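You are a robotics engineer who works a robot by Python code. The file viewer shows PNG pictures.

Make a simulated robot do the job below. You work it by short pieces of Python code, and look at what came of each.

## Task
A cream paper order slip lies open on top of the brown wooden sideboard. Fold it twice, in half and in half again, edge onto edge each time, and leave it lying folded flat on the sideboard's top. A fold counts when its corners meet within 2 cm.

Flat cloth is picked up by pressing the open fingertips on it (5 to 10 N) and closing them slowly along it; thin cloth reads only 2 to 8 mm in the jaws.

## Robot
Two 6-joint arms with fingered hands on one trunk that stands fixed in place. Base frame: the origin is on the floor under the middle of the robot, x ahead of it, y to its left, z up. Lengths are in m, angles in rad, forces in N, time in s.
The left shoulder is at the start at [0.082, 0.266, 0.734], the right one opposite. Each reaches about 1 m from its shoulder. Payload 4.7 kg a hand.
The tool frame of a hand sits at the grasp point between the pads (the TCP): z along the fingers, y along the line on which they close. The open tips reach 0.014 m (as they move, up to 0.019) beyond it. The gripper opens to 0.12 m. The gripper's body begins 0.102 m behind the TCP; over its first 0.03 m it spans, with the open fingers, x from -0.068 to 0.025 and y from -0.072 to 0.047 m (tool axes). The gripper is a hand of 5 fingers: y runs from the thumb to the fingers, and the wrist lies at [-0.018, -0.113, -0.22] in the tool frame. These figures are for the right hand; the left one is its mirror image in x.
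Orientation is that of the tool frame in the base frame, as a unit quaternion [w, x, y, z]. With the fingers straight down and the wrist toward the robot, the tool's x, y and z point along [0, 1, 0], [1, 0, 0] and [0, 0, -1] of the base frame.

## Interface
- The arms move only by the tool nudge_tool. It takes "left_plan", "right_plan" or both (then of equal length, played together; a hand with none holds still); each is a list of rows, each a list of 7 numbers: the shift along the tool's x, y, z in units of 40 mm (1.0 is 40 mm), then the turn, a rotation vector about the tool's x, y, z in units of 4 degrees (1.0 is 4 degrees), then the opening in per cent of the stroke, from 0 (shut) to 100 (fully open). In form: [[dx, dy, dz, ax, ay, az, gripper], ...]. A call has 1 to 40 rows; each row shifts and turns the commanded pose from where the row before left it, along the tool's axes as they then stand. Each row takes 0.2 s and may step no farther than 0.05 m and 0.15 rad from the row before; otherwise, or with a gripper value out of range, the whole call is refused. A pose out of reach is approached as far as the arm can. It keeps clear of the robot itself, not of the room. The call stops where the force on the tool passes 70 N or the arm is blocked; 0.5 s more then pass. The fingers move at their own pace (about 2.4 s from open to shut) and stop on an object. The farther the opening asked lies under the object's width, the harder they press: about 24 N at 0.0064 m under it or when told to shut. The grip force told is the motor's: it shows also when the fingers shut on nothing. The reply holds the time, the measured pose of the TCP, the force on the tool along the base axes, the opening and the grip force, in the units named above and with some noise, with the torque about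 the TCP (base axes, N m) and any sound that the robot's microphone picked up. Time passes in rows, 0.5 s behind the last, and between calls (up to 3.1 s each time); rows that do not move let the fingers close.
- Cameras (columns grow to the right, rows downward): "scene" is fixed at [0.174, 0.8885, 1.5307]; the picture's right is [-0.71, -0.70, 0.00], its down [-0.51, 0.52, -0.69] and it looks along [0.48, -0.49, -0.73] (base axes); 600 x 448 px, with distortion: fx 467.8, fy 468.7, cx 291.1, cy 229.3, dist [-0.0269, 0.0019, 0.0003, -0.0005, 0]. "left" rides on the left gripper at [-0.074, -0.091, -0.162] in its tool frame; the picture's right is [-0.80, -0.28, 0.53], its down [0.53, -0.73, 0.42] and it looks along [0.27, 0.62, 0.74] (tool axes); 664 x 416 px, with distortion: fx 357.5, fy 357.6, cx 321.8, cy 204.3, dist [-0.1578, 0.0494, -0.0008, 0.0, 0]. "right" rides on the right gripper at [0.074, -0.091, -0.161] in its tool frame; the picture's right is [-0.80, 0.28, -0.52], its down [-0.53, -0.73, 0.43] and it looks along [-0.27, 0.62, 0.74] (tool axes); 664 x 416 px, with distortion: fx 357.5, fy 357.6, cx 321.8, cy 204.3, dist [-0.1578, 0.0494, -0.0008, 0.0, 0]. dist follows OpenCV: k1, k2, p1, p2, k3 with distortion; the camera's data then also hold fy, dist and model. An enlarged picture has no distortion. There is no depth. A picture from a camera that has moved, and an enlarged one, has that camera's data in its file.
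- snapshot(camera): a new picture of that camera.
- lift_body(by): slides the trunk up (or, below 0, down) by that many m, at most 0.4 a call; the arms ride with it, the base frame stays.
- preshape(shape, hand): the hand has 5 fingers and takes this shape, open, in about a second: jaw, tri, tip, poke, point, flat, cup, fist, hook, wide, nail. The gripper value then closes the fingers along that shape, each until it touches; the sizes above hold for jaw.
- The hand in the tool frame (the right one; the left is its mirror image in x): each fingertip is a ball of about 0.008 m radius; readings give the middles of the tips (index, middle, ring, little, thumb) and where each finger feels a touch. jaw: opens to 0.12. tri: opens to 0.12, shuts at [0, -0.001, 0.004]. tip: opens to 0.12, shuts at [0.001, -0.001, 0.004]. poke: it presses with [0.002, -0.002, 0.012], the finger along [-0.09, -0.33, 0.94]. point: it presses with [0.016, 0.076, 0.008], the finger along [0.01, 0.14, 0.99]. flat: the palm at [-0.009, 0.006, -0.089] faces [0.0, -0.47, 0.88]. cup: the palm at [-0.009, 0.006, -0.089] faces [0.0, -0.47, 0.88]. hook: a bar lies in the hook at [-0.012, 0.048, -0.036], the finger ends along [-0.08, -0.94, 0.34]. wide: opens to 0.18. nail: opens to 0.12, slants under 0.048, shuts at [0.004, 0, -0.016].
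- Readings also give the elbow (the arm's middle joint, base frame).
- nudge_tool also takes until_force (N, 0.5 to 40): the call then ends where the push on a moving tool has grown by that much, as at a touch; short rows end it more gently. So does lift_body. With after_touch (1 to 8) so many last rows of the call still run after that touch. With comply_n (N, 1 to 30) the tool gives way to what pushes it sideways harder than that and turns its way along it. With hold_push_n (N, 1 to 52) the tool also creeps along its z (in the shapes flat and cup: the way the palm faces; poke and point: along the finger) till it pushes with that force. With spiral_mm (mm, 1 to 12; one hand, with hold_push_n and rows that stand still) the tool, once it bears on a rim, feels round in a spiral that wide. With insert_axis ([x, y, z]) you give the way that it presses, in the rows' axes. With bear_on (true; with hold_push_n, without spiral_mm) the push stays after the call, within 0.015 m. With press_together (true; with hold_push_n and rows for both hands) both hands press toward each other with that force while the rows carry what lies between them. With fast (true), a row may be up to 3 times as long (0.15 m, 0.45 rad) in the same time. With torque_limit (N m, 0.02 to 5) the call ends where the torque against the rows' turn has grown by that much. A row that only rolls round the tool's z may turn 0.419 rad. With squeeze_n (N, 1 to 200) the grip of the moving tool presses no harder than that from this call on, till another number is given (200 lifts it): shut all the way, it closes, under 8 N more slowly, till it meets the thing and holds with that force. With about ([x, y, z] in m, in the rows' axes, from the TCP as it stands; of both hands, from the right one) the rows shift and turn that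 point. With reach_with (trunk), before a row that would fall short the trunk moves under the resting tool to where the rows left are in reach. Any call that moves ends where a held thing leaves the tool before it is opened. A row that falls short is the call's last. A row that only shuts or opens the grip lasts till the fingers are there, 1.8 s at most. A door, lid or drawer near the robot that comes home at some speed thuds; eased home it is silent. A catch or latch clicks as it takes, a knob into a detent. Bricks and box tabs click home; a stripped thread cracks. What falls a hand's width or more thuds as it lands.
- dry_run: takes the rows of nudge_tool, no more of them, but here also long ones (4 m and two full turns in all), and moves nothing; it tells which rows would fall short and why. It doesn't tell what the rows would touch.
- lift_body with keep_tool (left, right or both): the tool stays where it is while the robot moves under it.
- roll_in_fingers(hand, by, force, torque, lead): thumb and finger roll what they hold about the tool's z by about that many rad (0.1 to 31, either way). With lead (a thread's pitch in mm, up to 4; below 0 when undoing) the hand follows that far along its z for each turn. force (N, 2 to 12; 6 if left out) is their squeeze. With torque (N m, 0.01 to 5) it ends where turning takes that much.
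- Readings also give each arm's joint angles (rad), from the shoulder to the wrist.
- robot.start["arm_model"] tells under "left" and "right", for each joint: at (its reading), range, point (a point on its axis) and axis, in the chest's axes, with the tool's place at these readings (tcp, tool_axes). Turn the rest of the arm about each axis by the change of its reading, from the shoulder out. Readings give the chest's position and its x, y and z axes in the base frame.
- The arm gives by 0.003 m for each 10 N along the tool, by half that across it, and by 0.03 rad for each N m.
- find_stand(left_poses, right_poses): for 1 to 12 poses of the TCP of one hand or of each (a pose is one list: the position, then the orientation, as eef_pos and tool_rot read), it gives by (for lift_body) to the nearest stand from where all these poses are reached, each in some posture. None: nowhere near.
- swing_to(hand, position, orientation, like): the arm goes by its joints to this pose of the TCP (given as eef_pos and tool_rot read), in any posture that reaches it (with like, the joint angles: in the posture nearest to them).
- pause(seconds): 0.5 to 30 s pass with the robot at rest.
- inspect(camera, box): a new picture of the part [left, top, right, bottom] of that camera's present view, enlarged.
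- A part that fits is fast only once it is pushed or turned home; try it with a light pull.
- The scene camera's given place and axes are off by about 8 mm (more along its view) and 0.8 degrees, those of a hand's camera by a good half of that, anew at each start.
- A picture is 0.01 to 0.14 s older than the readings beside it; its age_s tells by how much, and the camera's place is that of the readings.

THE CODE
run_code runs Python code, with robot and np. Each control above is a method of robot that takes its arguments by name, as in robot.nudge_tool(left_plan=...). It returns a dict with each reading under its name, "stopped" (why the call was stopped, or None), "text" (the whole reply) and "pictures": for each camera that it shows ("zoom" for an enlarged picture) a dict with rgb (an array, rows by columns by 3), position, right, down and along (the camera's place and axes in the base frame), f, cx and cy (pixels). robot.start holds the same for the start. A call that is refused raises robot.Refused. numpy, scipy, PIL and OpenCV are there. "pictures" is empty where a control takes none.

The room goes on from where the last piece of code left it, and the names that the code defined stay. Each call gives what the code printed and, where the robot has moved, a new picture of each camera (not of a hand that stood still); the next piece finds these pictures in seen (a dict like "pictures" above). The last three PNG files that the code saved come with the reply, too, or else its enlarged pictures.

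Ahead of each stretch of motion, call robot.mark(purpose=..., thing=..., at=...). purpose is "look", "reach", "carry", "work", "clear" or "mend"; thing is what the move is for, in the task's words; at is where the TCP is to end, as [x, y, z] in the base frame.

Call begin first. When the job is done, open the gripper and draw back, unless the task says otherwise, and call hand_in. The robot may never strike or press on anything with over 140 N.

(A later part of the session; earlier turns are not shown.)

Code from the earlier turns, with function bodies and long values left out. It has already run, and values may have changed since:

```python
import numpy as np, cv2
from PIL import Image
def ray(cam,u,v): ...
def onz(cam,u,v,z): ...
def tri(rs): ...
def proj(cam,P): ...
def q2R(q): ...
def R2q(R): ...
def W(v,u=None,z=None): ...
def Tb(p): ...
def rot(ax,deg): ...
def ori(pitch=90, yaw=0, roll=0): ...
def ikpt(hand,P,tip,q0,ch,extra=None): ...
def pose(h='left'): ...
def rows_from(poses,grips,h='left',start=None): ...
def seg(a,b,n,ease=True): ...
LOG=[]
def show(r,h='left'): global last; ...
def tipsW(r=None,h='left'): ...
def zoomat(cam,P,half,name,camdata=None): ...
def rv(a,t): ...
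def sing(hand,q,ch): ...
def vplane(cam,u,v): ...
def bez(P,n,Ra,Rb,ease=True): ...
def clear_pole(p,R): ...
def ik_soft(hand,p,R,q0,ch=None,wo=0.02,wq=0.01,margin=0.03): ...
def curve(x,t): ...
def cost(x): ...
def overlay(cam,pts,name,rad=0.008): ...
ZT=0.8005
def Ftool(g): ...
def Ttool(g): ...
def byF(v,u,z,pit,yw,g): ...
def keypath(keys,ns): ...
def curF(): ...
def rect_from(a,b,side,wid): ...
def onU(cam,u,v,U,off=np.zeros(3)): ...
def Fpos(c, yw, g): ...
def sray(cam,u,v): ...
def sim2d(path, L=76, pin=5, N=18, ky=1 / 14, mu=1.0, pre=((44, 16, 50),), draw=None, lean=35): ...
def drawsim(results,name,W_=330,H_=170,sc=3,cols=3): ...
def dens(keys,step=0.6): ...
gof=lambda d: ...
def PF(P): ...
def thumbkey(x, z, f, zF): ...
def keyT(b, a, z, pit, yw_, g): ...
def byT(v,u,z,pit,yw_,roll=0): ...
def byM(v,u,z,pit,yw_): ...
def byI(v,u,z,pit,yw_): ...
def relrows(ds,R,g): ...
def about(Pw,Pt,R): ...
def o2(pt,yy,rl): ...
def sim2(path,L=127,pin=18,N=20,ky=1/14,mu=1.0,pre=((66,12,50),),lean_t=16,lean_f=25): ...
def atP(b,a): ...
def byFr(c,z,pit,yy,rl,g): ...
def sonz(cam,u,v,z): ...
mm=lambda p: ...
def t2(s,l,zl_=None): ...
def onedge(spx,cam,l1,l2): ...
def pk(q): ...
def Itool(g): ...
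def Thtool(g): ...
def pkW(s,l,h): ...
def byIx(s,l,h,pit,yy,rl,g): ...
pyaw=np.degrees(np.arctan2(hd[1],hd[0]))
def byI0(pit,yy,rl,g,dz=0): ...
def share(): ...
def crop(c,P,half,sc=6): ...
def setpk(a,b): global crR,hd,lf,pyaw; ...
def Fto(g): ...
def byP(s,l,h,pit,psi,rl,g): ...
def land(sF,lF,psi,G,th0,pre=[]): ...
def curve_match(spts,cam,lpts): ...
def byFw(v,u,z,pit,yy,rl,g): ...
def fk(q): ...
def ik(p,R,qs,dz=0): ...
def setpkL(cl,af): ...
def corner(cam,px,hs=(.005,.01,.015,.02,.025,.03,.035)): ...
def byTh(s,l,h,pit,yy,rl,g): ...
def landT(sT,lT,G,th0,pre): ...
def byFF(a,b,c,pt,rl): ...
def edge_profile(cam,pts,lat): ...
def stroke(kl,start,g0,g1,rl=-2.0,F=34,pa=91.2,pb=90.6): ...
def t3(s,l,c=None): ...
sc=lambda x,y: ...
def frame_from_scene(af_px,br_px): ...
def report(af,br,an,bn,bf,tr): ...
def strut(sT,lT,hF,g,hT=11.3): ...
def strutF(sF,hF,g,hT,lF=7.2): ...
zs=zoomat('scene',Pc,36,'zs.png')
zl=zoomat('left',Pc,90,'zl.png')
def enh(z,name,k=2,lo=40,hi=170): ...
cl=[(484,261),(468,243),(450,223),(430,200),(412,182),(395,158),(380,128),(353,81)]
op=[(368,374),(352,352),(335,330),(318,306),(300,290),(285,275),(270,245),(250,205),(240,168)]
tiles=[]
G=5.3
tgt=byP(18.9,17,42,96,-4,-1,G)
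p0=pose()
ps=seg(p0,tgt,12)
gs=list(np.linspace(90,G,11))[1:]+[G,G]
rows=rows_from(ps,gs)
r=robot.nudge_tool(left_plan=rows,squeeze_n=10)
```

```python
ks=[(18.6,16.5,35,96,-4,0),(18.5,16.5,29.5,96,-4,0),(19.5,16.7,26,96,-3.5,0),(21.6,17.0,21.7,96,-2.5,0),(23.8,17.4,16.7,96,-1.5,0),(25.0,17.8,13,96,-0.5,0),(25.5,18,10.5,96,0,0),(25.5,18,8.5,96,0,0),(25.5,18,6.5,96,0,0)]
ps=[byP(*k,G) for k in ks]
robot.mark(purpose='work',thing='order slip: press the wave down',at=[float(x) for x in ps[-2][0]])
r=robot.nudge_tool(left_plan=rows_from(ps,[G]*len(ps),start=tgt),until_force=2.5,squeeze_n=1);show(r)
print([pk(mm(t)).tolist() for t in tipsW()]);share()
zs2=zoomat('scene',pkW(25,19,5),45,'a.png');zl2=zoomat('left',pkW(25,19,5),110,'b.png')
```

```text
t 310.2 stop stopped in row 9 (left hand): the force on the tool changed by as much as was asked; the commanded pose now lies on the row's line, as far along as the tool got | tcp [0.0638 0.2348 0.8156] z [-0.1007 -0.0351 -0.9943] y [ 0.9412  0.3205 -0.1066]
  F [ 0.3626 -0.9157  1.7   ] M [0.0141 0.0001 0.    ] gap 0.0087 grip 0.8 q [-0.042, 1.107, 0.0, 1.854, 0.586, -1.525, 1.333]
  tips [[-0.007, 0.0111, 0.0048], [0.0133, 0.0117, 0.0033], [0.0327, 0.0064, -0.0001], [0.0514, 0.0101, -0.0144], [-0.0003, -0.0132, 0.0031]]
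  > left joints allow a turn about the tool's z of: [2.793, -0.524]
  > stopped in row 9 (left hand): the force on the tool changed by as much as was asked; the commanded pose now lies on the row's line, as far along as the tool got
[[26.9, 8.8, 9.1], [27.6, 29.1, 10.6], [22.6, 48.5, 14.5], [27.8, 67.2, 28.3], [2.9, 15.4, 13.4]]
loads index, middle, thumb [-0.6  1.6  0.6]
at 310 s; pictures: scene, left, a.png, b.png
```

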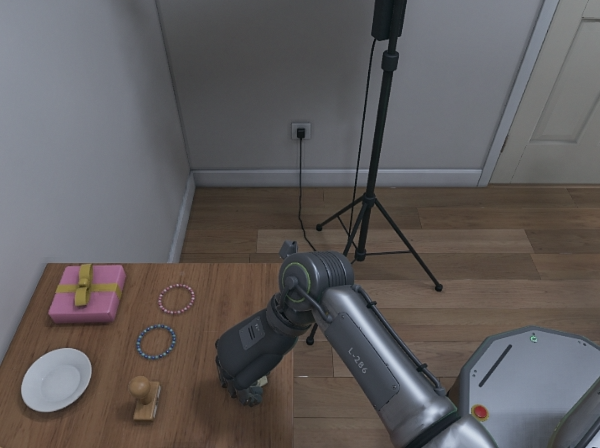

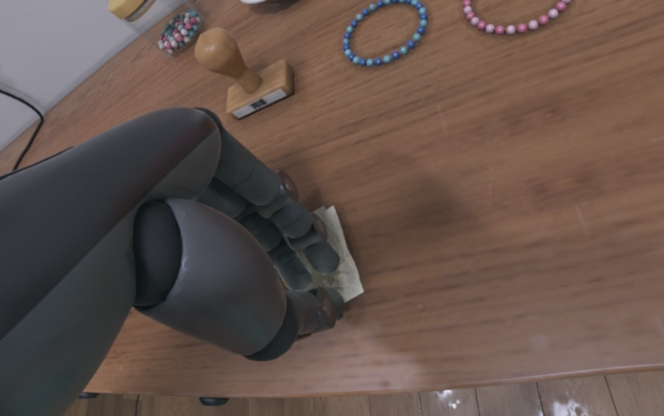

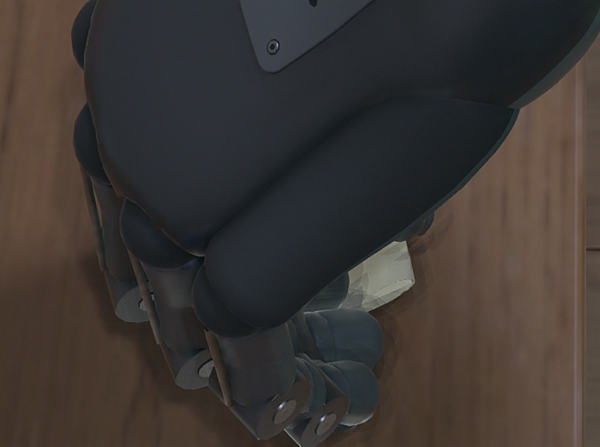

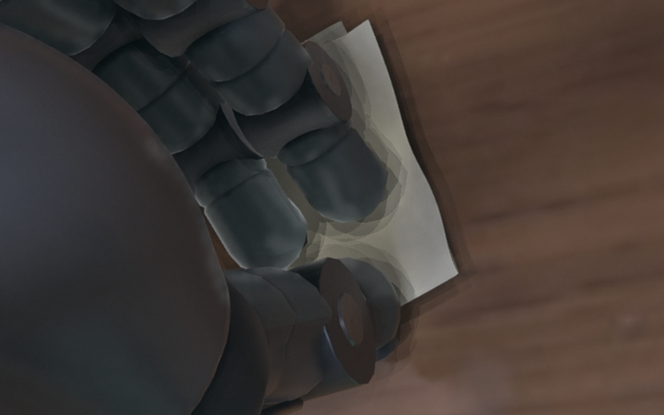

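```python
print('nose closed',corner(zl2,(458,273),(.001,.002,.004,.006)))
print('bottom far',corner(zl2,(341,21),(.001,.003)))
print('top far',corner(zl2,(369,19),(.003,.006,.01,.014)))
print('edge mid',corner(zl2,(418,160),(.002,.004,.006)),corner(zl2,(440,208),(.002,.004,.006)))
print('nose open scene',[pk(mm(sonz(zs2,414,283,ZT+h))).tolist() for h in (.001,.003,.005)])
L=seen['left']
for px in [(300,392),(450,387),(600,370)]: print('edge L',mm(onz(L,*px,ZT)))
for px in [(578,100),(578,300),(585,300)]: print('edge S',mm(sonz(zs2,*px,ZT)))
enh(zs2,'a.png');enh(zl2,'b.png')
```

```text
nose closed [[1.3, 2.2, 1.0], [1.0, 1.9, 2.0], [0.3, 1.2, 4.0], [-0.4, 0.6, 6.0]]
bottom far [[63.6, 3.7, 1.0], [62.3, 3.0, 3.0]]
top far [[58.7, -3.0, 3.0], [56.8, -3.9, 6.0], [54.2, -5.1, 10.0], [51.7, -6.2, 14.0]]
edge mid [[24.9, 0.1, 2.0], [24.0, -0.6, 4.0], [23.1, -1.1, 6.0]] [[13.8, -0.1, 2.0], [13.1, -0.7, 4.0], [12.3, -1.3, 6.0]]
nose open scene [[2.6, 36.2, 1.0], [2.9, 37.1, 3.0], [3.1, 38.0, 5.0]]
edge L [  2.4 262.2   0. ]
edge L [  1.5 178.3   0. ]
edge L [  2.8 114.8   0. ]
edge S [  3.3 198.4   0. ]
edge S [  3.1 253.5   0. ]
edge S [  1.3 253.5   0. ]
at 310 s; pictures: a.png, b.png
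```

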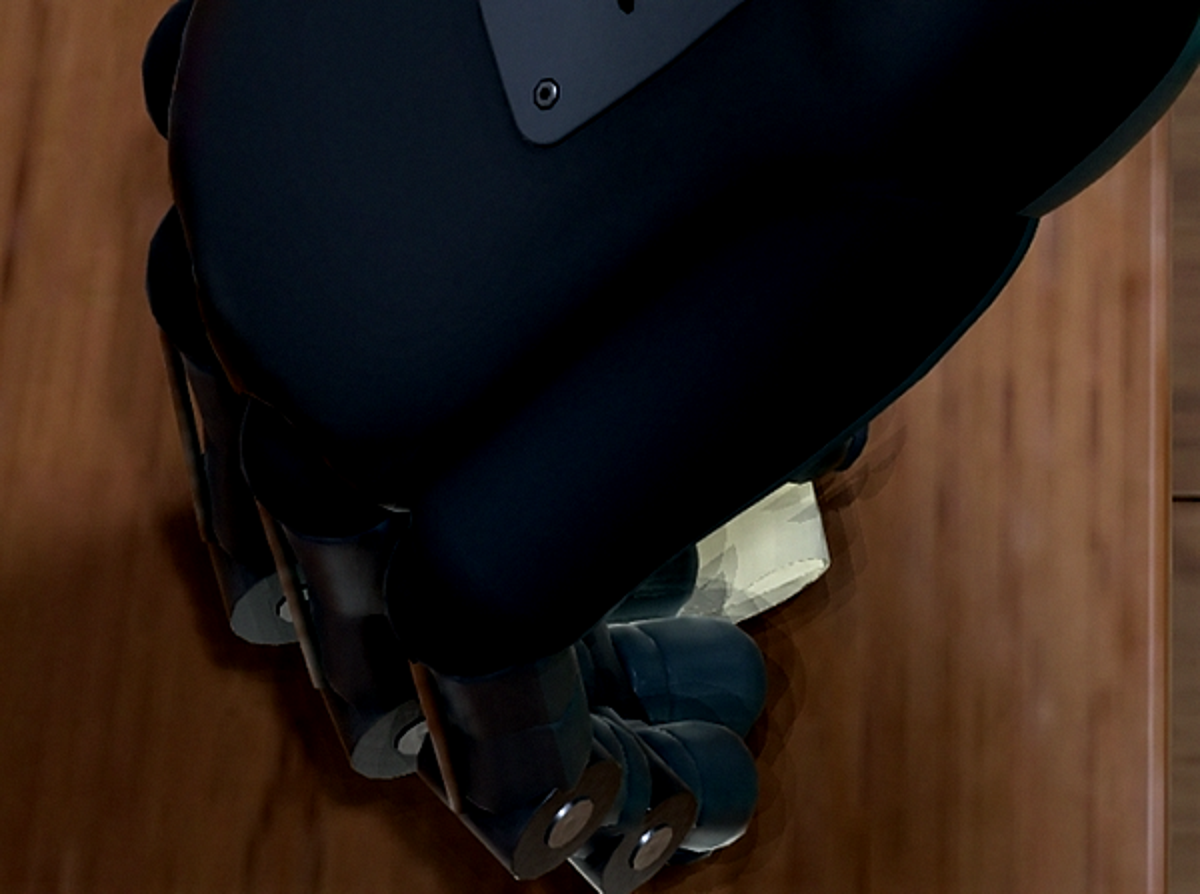

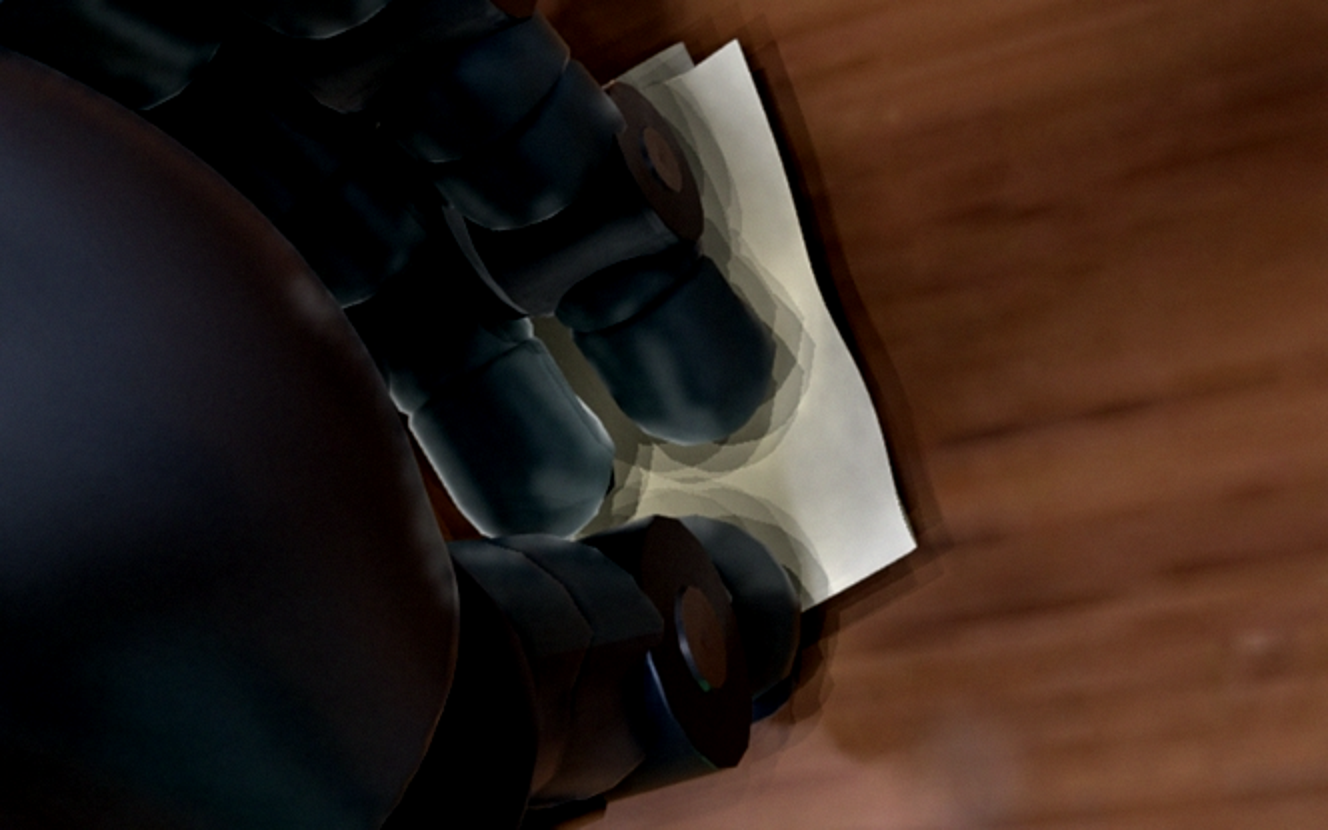

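```python
za=zoomat('scene',pkW(8,32,4),25,'a.png');zb=zoomat('left',pkW(12,2,3),45,'b.png');zc=zoomat('left',pkW(48,0,3),45,'c.png')
enh(za,'a.png',2,40,200);enh(zb,'b.png',2,40,200);enh(zc,'c.png',2,40,200)
```

```text
at 310 s; pictures: a.png, b.png, c.png
```

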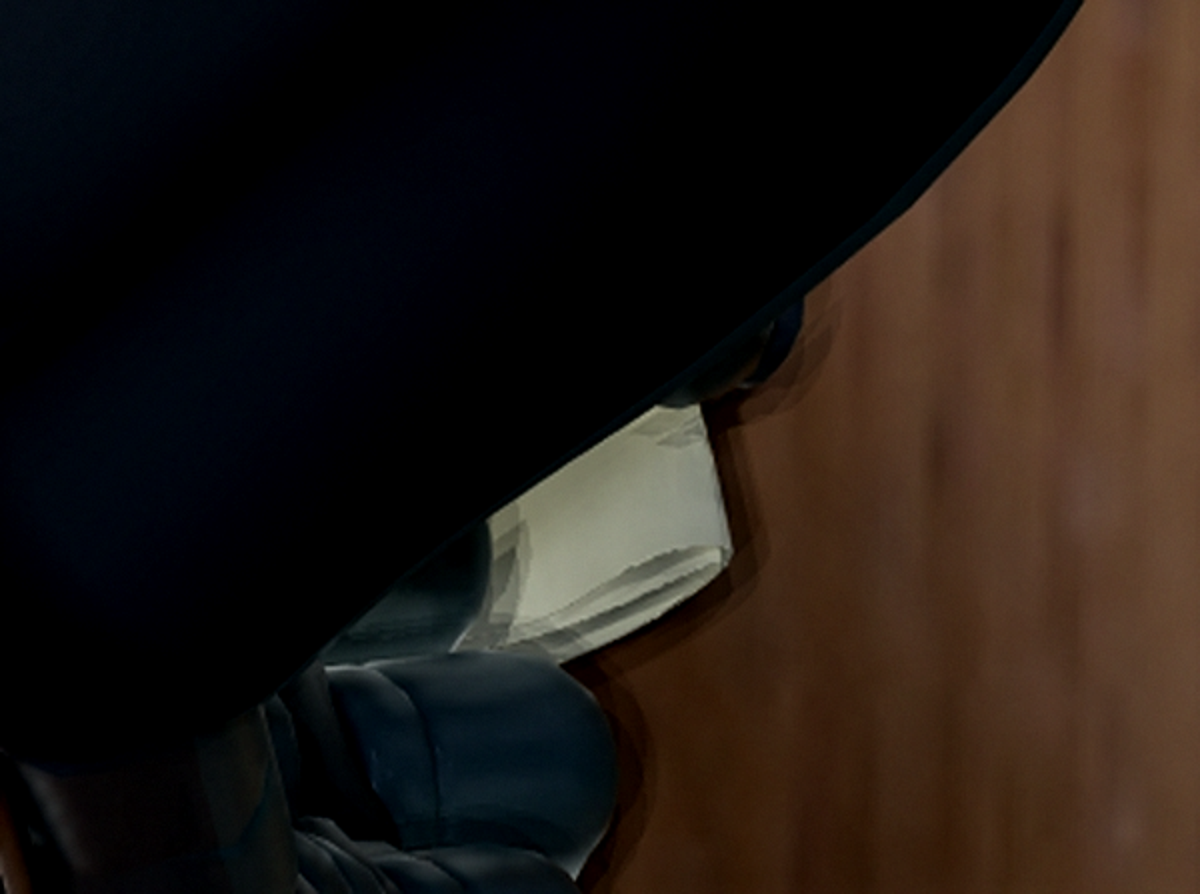

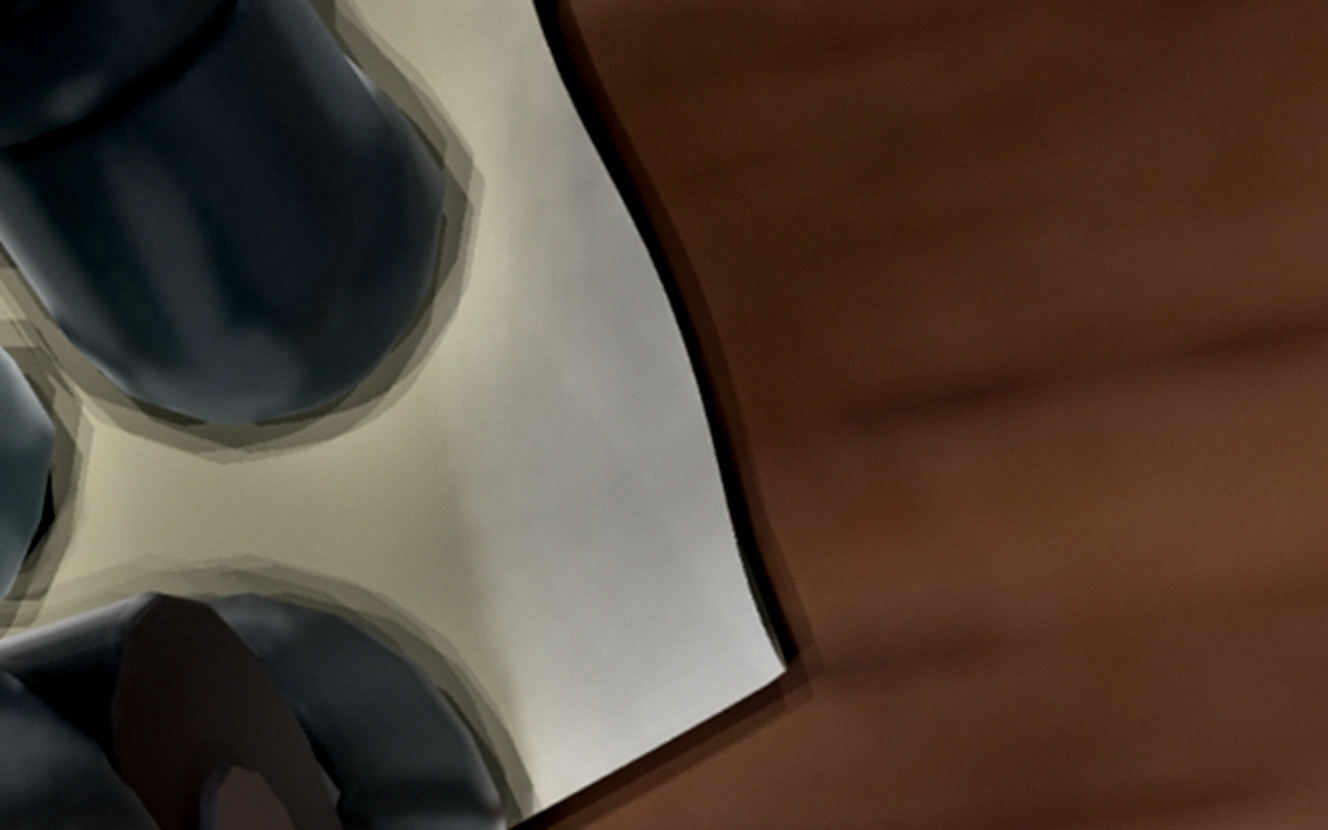

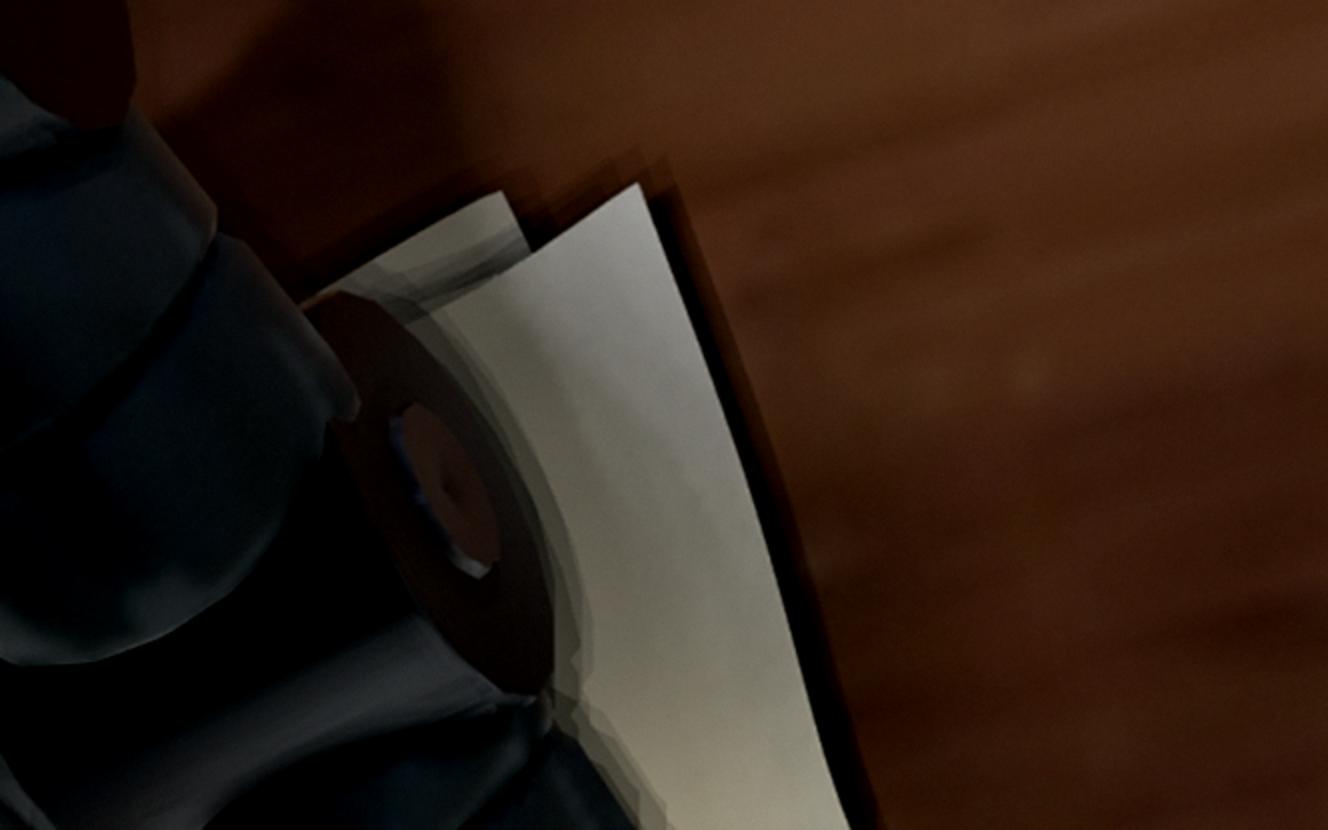

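```python
def byV(v,u,h,pit,yaw,rl,g=G):
    R=o2(pit,yaw,rl);return (W(v/1000,u/1000,ZT+h/1000)-R@Fto(g),R)
p,R=pose();f0=mm(p+R@Fto(G));print(f0)
n=11;t=np.arange(1,n+1)/n;t=0.4*t+0.6*(3*t**2-2*t**3)
ks=[(f0[0]+(10.7-f0[0])*a,f0[1],f0[2],96,pyaw*(1-min(1,a*1.15)),0) for a in t]
ks.append(ks[-1])
ps=[byV(*k) for k in ks];st=byV(f0[0],f0[1],f0[2],96,pyaw,0)
robot.mark(purpose='work',thing='order slip: slide its crease over the edge',at=[float(x) for x in ps[-1][0]])
r=robot.nudge_tool(left_plan=rows_from(ps,[G]*len(ps),start=st),hold_push_n=3.5,squeeze_n=1);show(r)
print([mm(t).tolist() for t in tipsW()]);share()
Pn=W(0.005,f0[1]/1000,ZT)
zs2=zoomat('scene',Pn,45,'a.png');zl2=zoomat('left',W(0.012,f0[1]/1000-0.01,ZT),110,'b.png')
```

```text
[ 72.8 241.    8.9]
t 312.9 stop None | tcp [-0.0017  0.2391  0.8161] z [-0.0983  0.0018 -0.9952] y [ 0.9951  0.0043 -0.0983]
  F [1.0557 0.5055 2.5   ] M [-0.0141 -0.0001  0.01  ] gap 0.0086 grip 0.4 q [-0.255, 1.222, 0.0, 2.046, 0.644, -1.299, 1.241]
  tips [[-0.0075, 0.0117, 0.0043], [0.0127, 0.011, 0.0053], [0.0327, 0.0064, -0.0001], [0.0514, 0.0101, -0.0144], [-0.0003, -0.0132, 0.0031]]
  > left joints allow a turn about the tool's z of: [2.618, -0.698]
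[[9.6, 231.7, 10.2], [8.7, 251.9, 9.3], [4.6, 271.9, 15.1], [9.6, 290.6, 29.1], [-15.1, 238.8, 13.8]]
loads index, middle, thumb [ 1.5 -0.7  1.7]
at 313 s; pictures: scene, left, a.png, b.png
```

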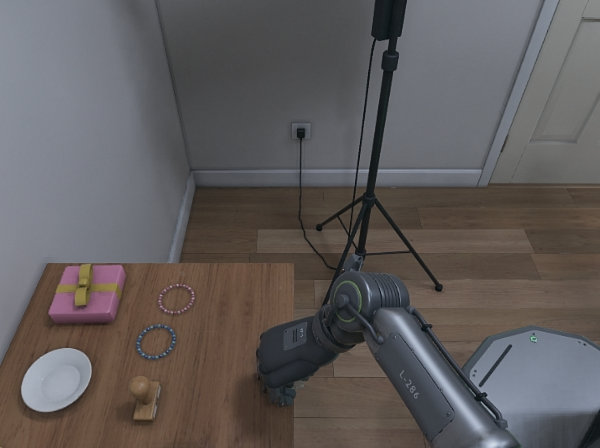

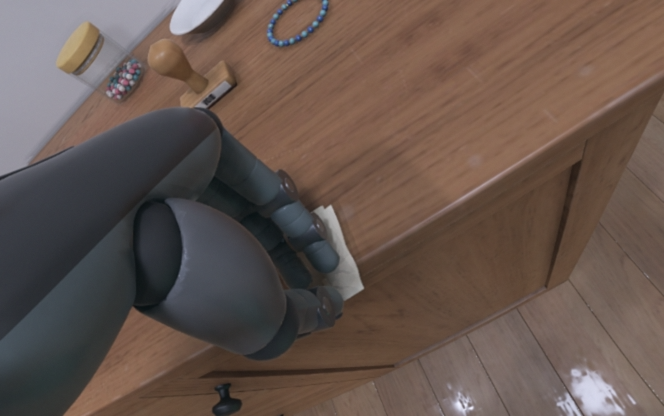

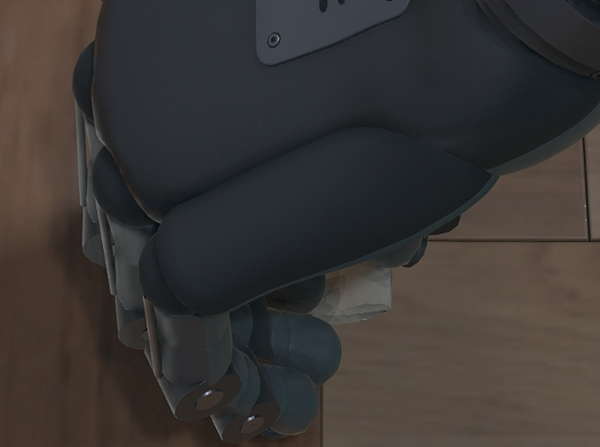

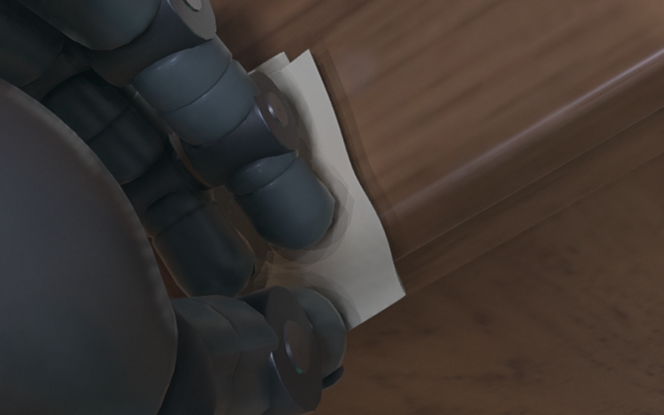

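```python
print('nose scene',[mm(sonz(zs2,391,308,ZT+h)).tolist() for h in (.001,.004)])
print('edge scene',mm(sonz(zs2,323,430,ZT)),mm(sonz(zs2,316,430,ZT)))
print('nose left',[mm(onz(zl2,406,294,ZT+h)).tolist() for h in (.001,.004)],[mm(onz(zl2,352,328,ZT+h)).tolist() for h in (.001,.004)])
print('edge highlight left',mm(onz(zl2,450,178,ZT-.0005)),mm(onz(zl2,600,87,ZT-.0005)))
print('far',mm(onz(zl2,286,50,ZT+.001)),mm(onz(zl2,308,49,ZT+.005)))
za=zoomat('scene',W(-0.005,0.255,ZT),25,'a.png');enh(za,'a.png',2,10,110)
enh(zl2,'b.png',2,20,130)
```

```text
nose scene [[-15.2, 258.1, 1.0], [-15.1, 259.5, 4.0]]
edge scene [  1.4 288.2   0. ] [  3.1 288.2   0. ]
nose left [[-12.7, 223.5, 1.0], [-13.8, 222.5, 4.0]] [[-13.4, 236.2, 1.0], [-14.4, 235.1, 4.0]]
edge highlight left [  3.7 206.2  -0.5] [  4.3 172.8  -0.5]
far [ 49.1 226.4   1. ] [ 43.5 220.4   5. ]
at 313 s; pictures: a.png, b.png
```

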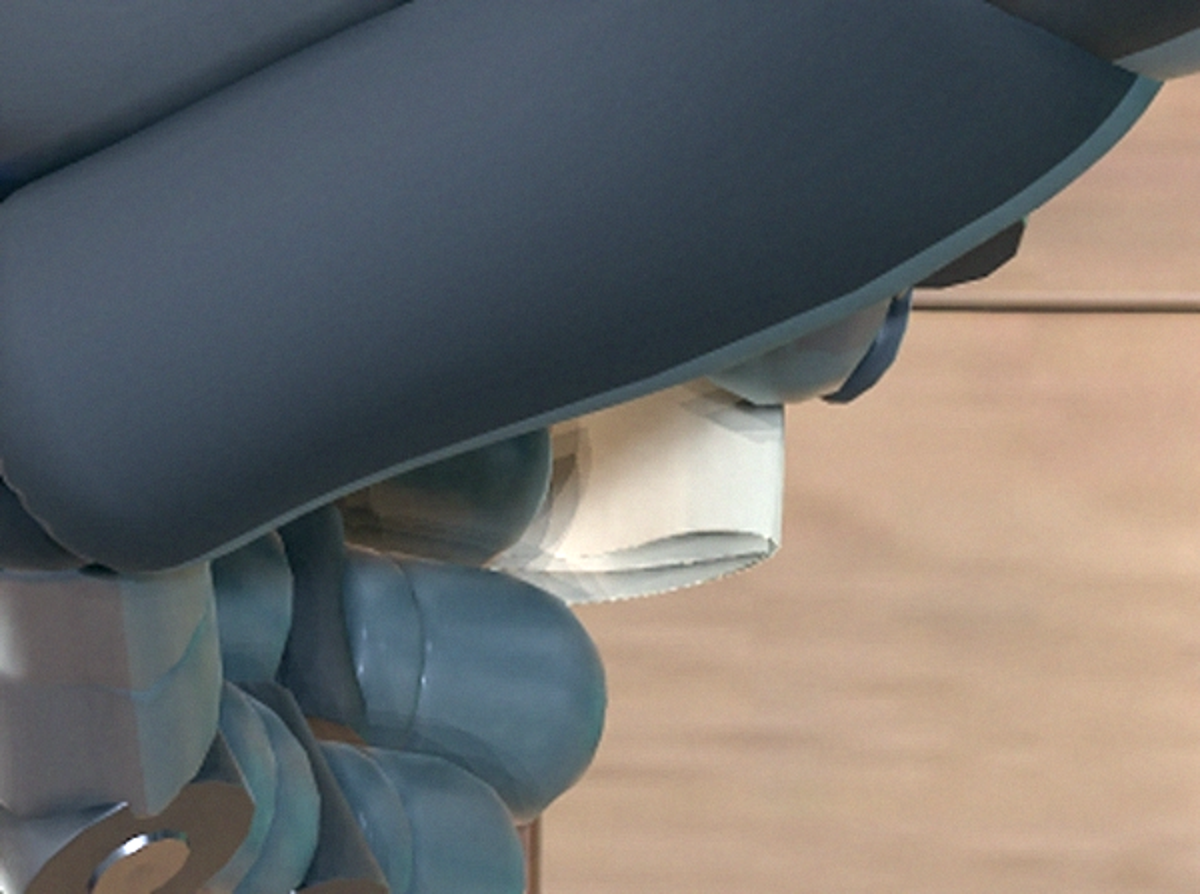

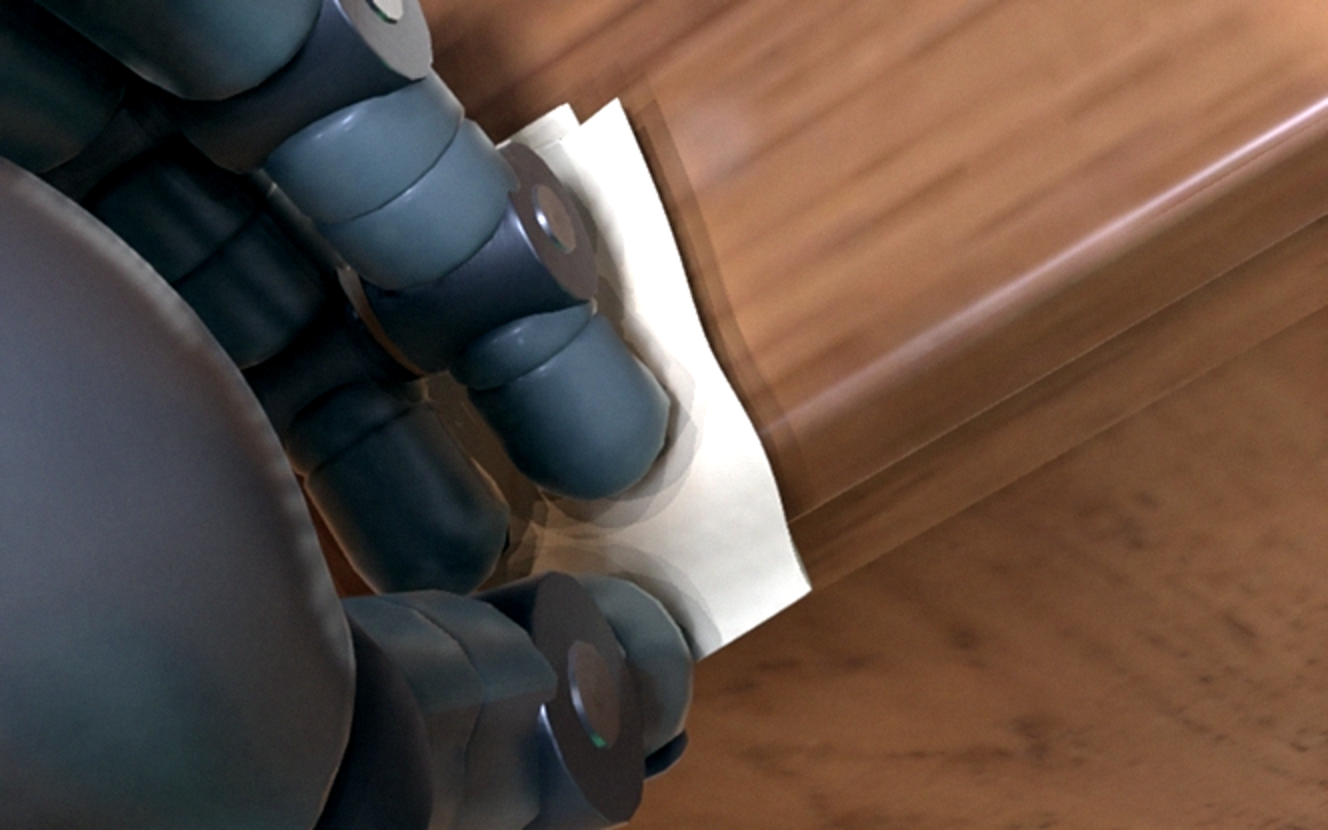

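```python
p,R=pose();f0=mm(p+R@Fto(G));print(f0)
st=byV(f0[0],f0[1],f0[2],96,0,0)
pits=[93.5,90,86,82,78.5,76.5,76.5]
ks=[(f0[0]-0.7*(96-q)/19.5,f0[1],f0[2],q,0,0) for q in pits]
ps=[byV(*k) for k in ks]
robot.mark(purpose='work',thing='order slip: bend the hollow out over the edge',at=[float(x) for x in ps[-1][0]])
r=robot.nudge_tool(left_plan=rows_from(ps,[G]*len(ps),start=st),hold_push_n=3.5,squeeze_n=1);show(r)
print([mm(t).tolist() for t in tipsW()]);share()
za=zoomat('scene',W(-0.005,0.255,ZT),30,'a.png');enh(za,'a.png',2,10,110)
zl2=zoomat('left',W(0.012,f0[1]/1000-0.01,ZT),110,'b.png');enh(zl2,'b.png',2,20,150)
```

```text
[  9.  242.2   9.5]
t 314.6 stop None | tcp [-0.0036  0.2393  0.8118] z [ 0.2342  0.0011 -0.9722] y [ 0.9722 -0.0032  0.2342]
  F [-1.2097  0.7659  4.1   ] M [ 0.0356 -0.0209 -0.03  ] gap 0.0087 grip 0.8 q [-0.358, 1.049, 0.0, 2.18, 0.122, -1.267, 1.33]
  tips [[-0.0075, 0.0117, 0.0043], [0.0135, 0.0115, 0.0039], [0.0327, 0.0064, -0.0001], [0.0508, 0.0094, -0.0143], [-0.0003, -0.0132, 0.0031]]
  > left joints allow a turn about the tool's z of: [0.873, -0.873]
[[8.8, 231.8, 9.8], [8.6, 252.8, 10.2], [2.7, 272.0, 13.0], [2.4, 290.1, 27.5], [-15.7, 239.1, 5.2]]
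loads index, middle, thumb [0.9 2.5 0.7]
at 315 s; pictures: scene, left, a.png, b.png
```

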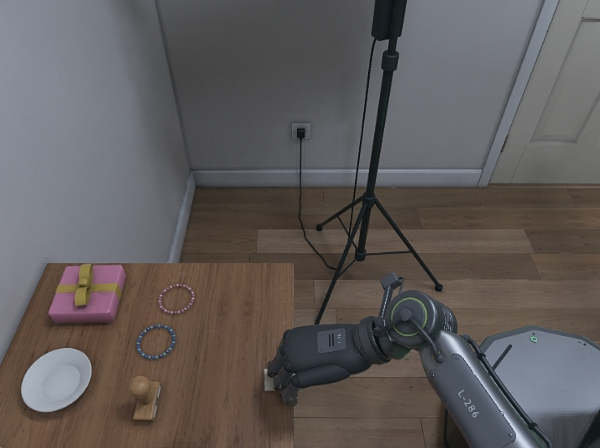

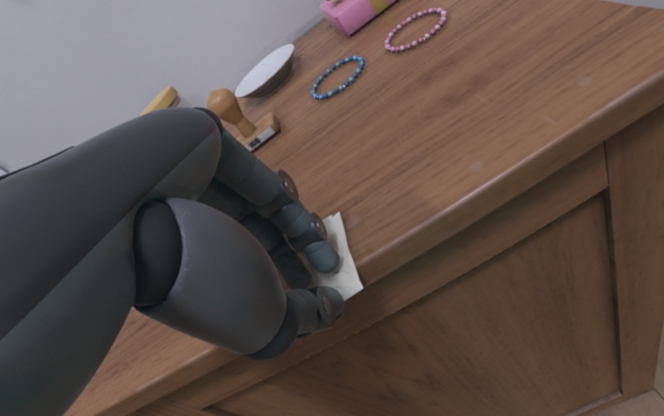

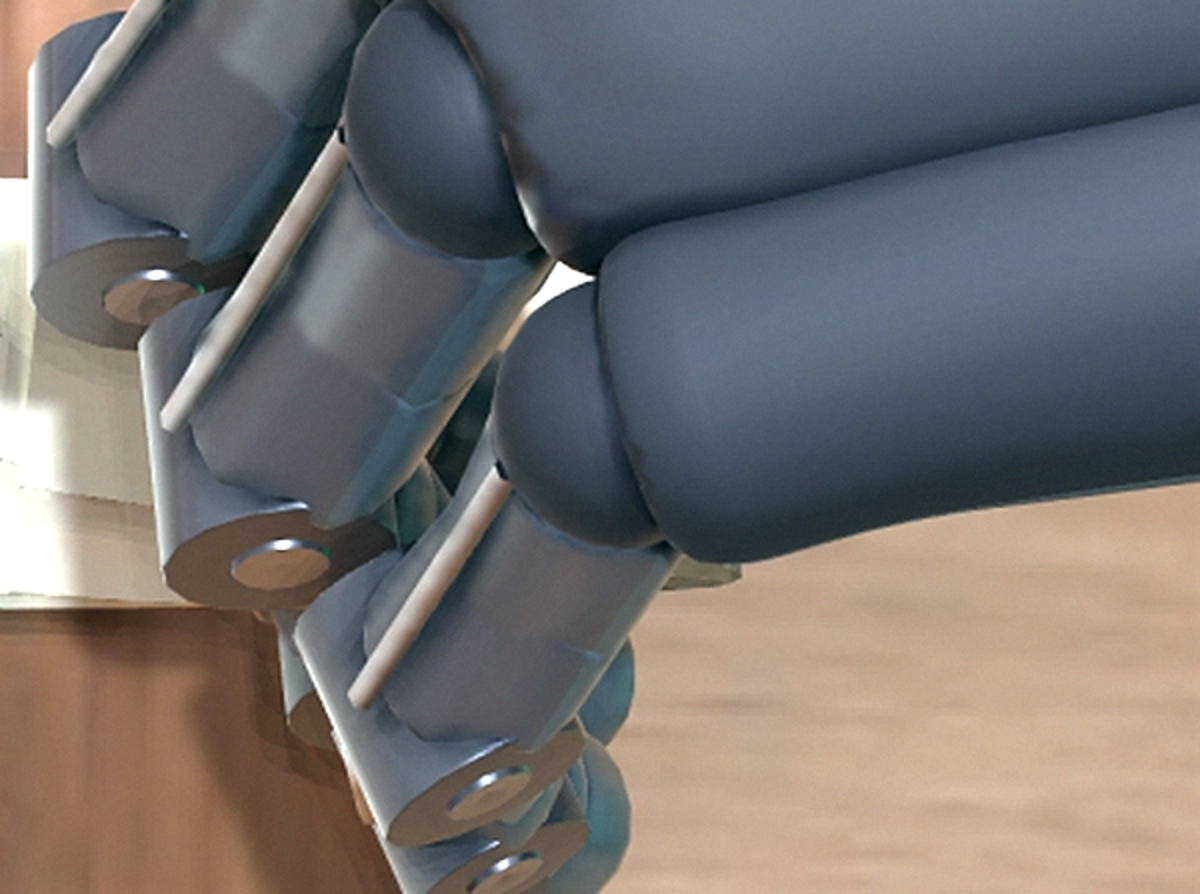

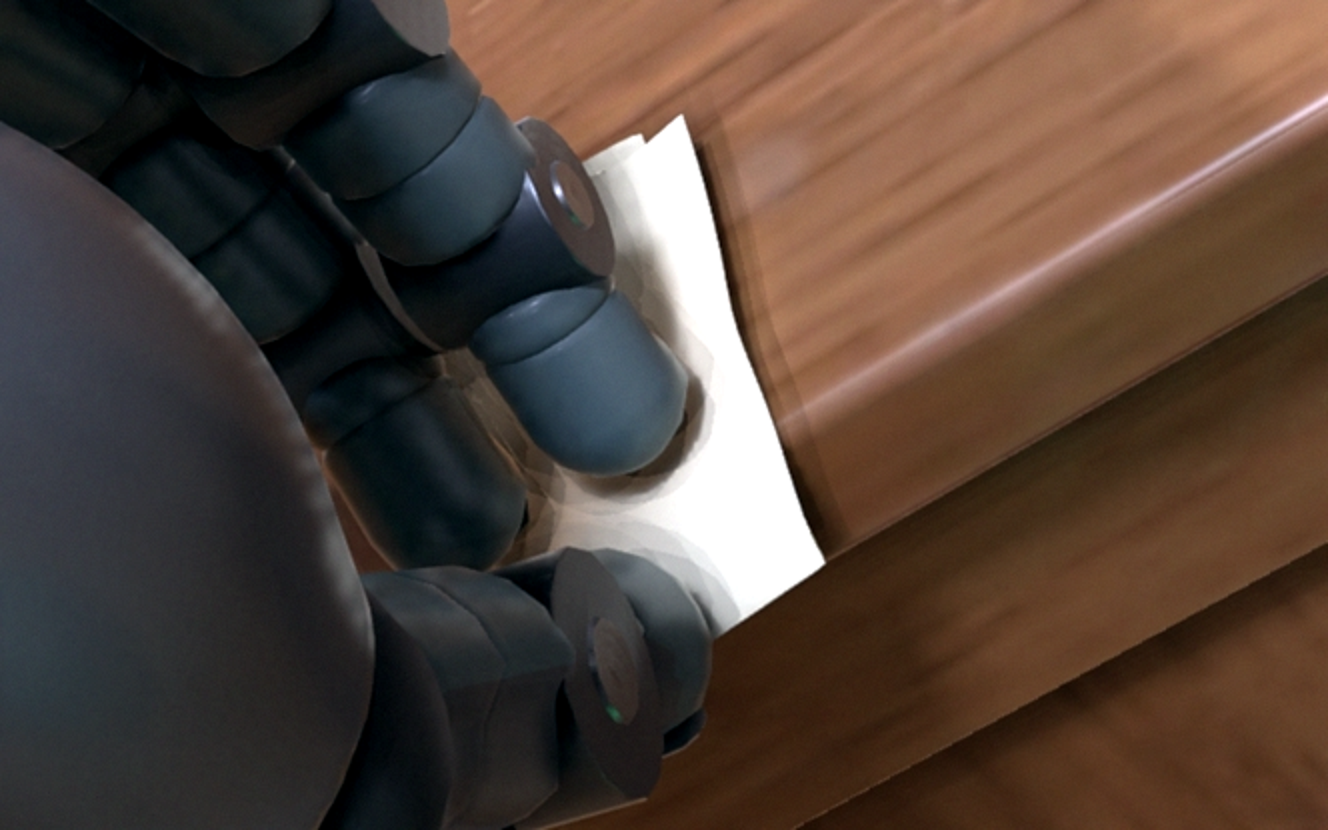

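```python
hs=(-.008,-.004,0,.004,.008)
print('open corner',[mm(sonz(za,370,286,ZT+h)).tolist() for h in hs])
print('open bottom edge',[mm(sonz(za,335,294,ZT+h)).tolist() for h in hs])
print('bottom edge on table',mm(sonz(za,5,304,ZT+.0005)),mm(sonz(za,95,303,ZT+.0005)))
for px in [(413,281.5),(402,260),(390,222),(380,192),(369,165),(357,110),(341,57)]:
    print(px,[mm(onz(zl2,*px,ZT+h)).tolist() for h in hs])
print('bottom far',mm(onz(zl2,321,67,ZT+.001)))
zb=zoomat('left',W(0.0,0.228,ZT),50,'b.png');enh(zb,'b.png',2,60,230)
zc=zoomat('scene',W(0.03,0.24,ZT),35,'a.png');enh(zc,'a.png',2,30,190)
```

```text
open corner [[-14.4, 256.7, -8.0], [-14.3, 258.5, -4.0], [-14.2, 260.4, 0.0], [-14.1, 262.2, 4.0], [-14.1, 264.0, 8.0]]
open bottom edge [[-8.6, 258.1, -8.0], [-8.5, 259.9, -4.0], [-8.5, 261.8, 0.0], [-8.4, 263.6, 4.0], [-8.3, 265.4, 8.0]]
bottom edge on table [ 45.8 264.    0.5] [ 31.  263.7   0.5]
(413, 281.5) [[-9.2, 223.1, -8.0], [-12.3, 221.5, -4.0], [-15.5, 220.0, 0.0], [-18.6, 218.5, 4.0], [-21.8, 216.9, 8.0]]
(402, 260) [[-3.3, 224.0, -8.0], [-6.6, 222.4, -4.0], [-9.9, 220.9, 0.0], [-13.2, 219.3, 4.0], [-16.5, 217.7, 8.0]]
(390, 222) [[6.7, 224.1, -8.0], [3.2, 222.5, -4.0], [-0.4, 221.0, 0.0], [-4.0, 219.4, 4.0], [-7.5, 217.8, 8.0]]
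(380, 192) [[15.3, 224.3, -8.0], [11.5, 222.7, -4.0], [7.7, 221.2, 0.0], [3.9, 219.6, 4.0], [0.2, 218.0, 8.0]]
(369, 165) [[23.8, 225.0, -8.0], [19.8, 223.4, -4.0], [15.8, 221.8, 0.0], [11.8, 220.2, 4.0], [7.8, 218.6, 8.0]]
(357, 110) [[40.9, 223.9, -8.0], [36.5, 222.4, -4.0], [32.0, 220.8, 0.0], [27.6, 219.3, 4.0], [23.2, 217.7, 8.0]]
(341, 57) [[60.3, 223.9, -8.0], [55.4, 222.4, -4.0], [50.5, 220.8, 0.0], [45.5, 219.3, 4.0], [40.6, 217.7, 8.0]]
bottom far [ 50.2 225.9   1. ]
at 315 s; pictures: b.png, a.png
```

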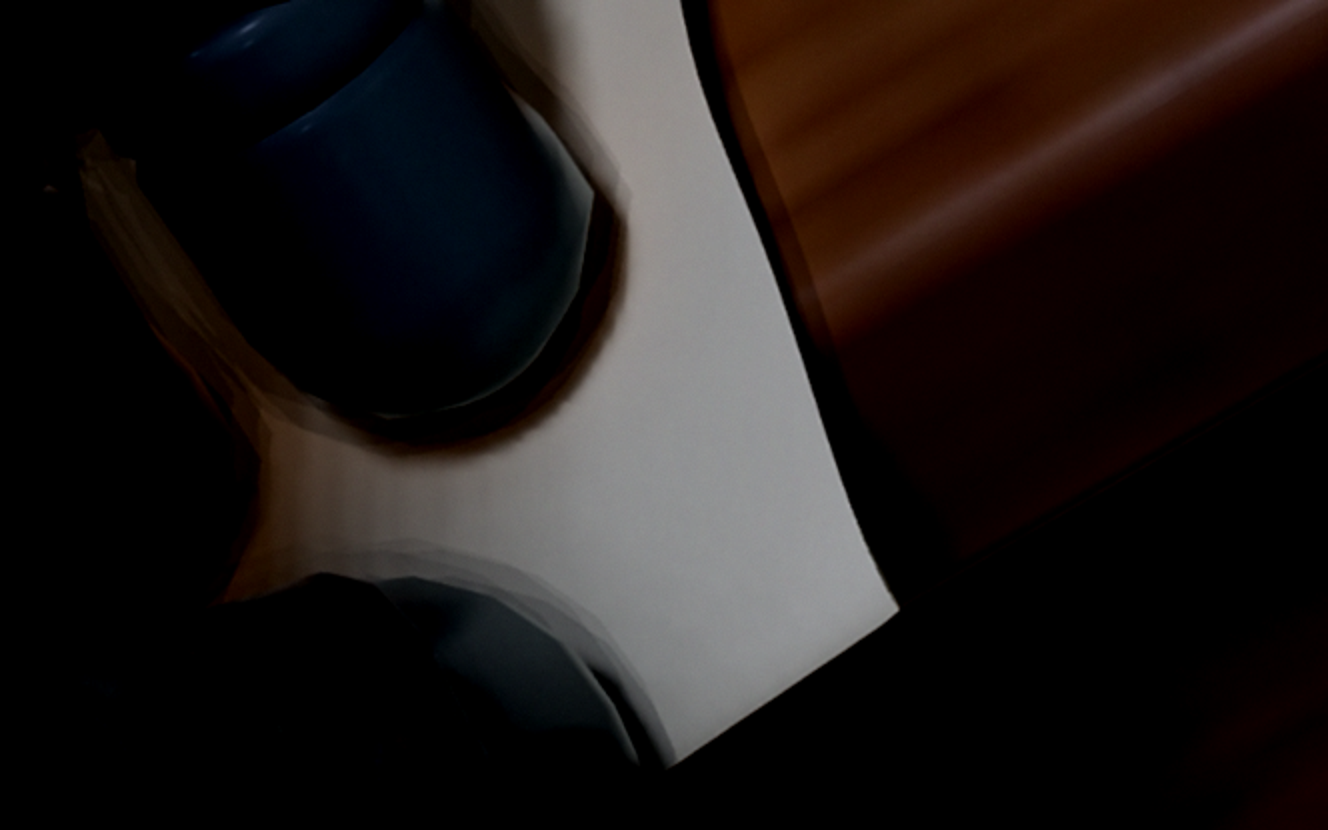

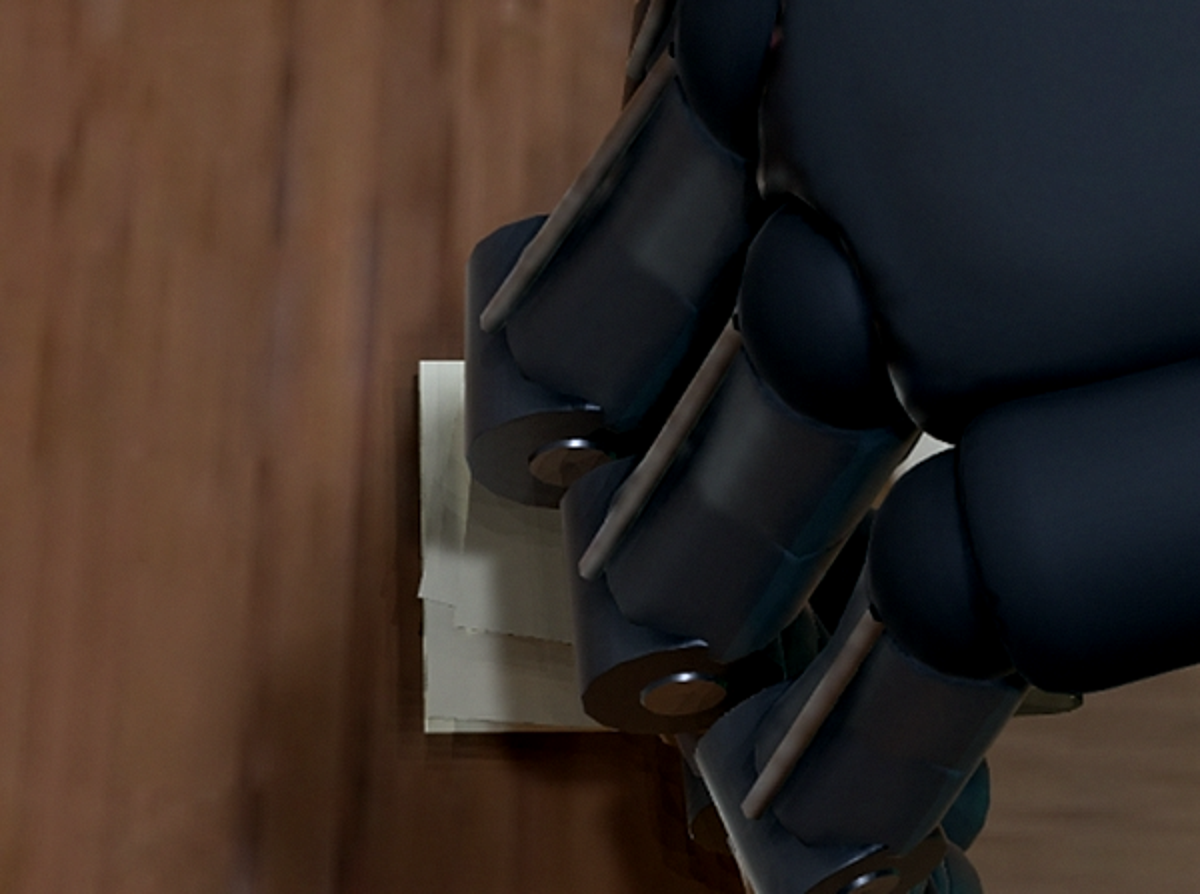

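```python
p,R=pose();f0=mm(p+R@Fto(G));print(f0)
st=byV(f0[0],f0[1],f0[2],76.5,0,0)
pits=[74,70,66.5,64.5,64.5]
ks=[(f0[0]-0.8*(76.5-q)/12,f0[1],f0[2],q,0,0) for q in pits]
ps=[byV(*k) for k in ks]
rows=rows_from(ps,[G]*len(ps),start=st)
print(robot.dry_run(left_plan=rows)['text'][:100])
r=robot.nudge_tool(left_plan=rows,hold_push_n=3.0,squeeze_n=1);show(r)
print([mm(t).tolist() for t in tipsW()]);share()
za=zoomat('scene',W(0.015,0.245,ZT),35,'a.png');enh(za,'a.png',2,20,170)
zl2=zoomat('left',W(0.008,f0[1]/1000-0.01,ZT),90,'b.png');enh(zl2,'b.png',2,30,200)
```

```text
[  8.5 242.3   9.1]
every row is in reach
left fingertips at the last pose, as now bent (base frame): [[0.436, 0.631, 0.
t 316.0 stop None | tcp [-0.006   0.2381  0.8104] z [ 0.4293 -0.0001 -0.9032] y [ 0.9032 -0.0026  0.4293]
  F [-0.3528 -0.0742  3.2   ] M [ 0.0708 -0.0134  0.    ] gap 0.0086 grip 0.5 q [-0.403, 0.885, 0.0, 2.196, -0.216, -1.199, 1.33]
  tips [[-0.0075, 0.0117, 0.0043], [0.0135, 0.0115, 0.0039], [0.0327, 0.0064, -0.0001], [0.0508, 0.0094, -0.0143], [-0.0003, -0.0132, 0.0031]]
  > left joints allow a turn about the tool's z of: [1.047, -1.047]
[[6.4, 230.6, 11.0], [6.1, 251.6, 11.3], [-0.2, 270.8, 12.8], [-3.6, 288.9, 26.9], [-16.6, 237.8, 1.4]]
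loads index, middle, thumb [-2.   4.2  0.9]
at 316 s; pictures: scene, left, a.png, b.png
```

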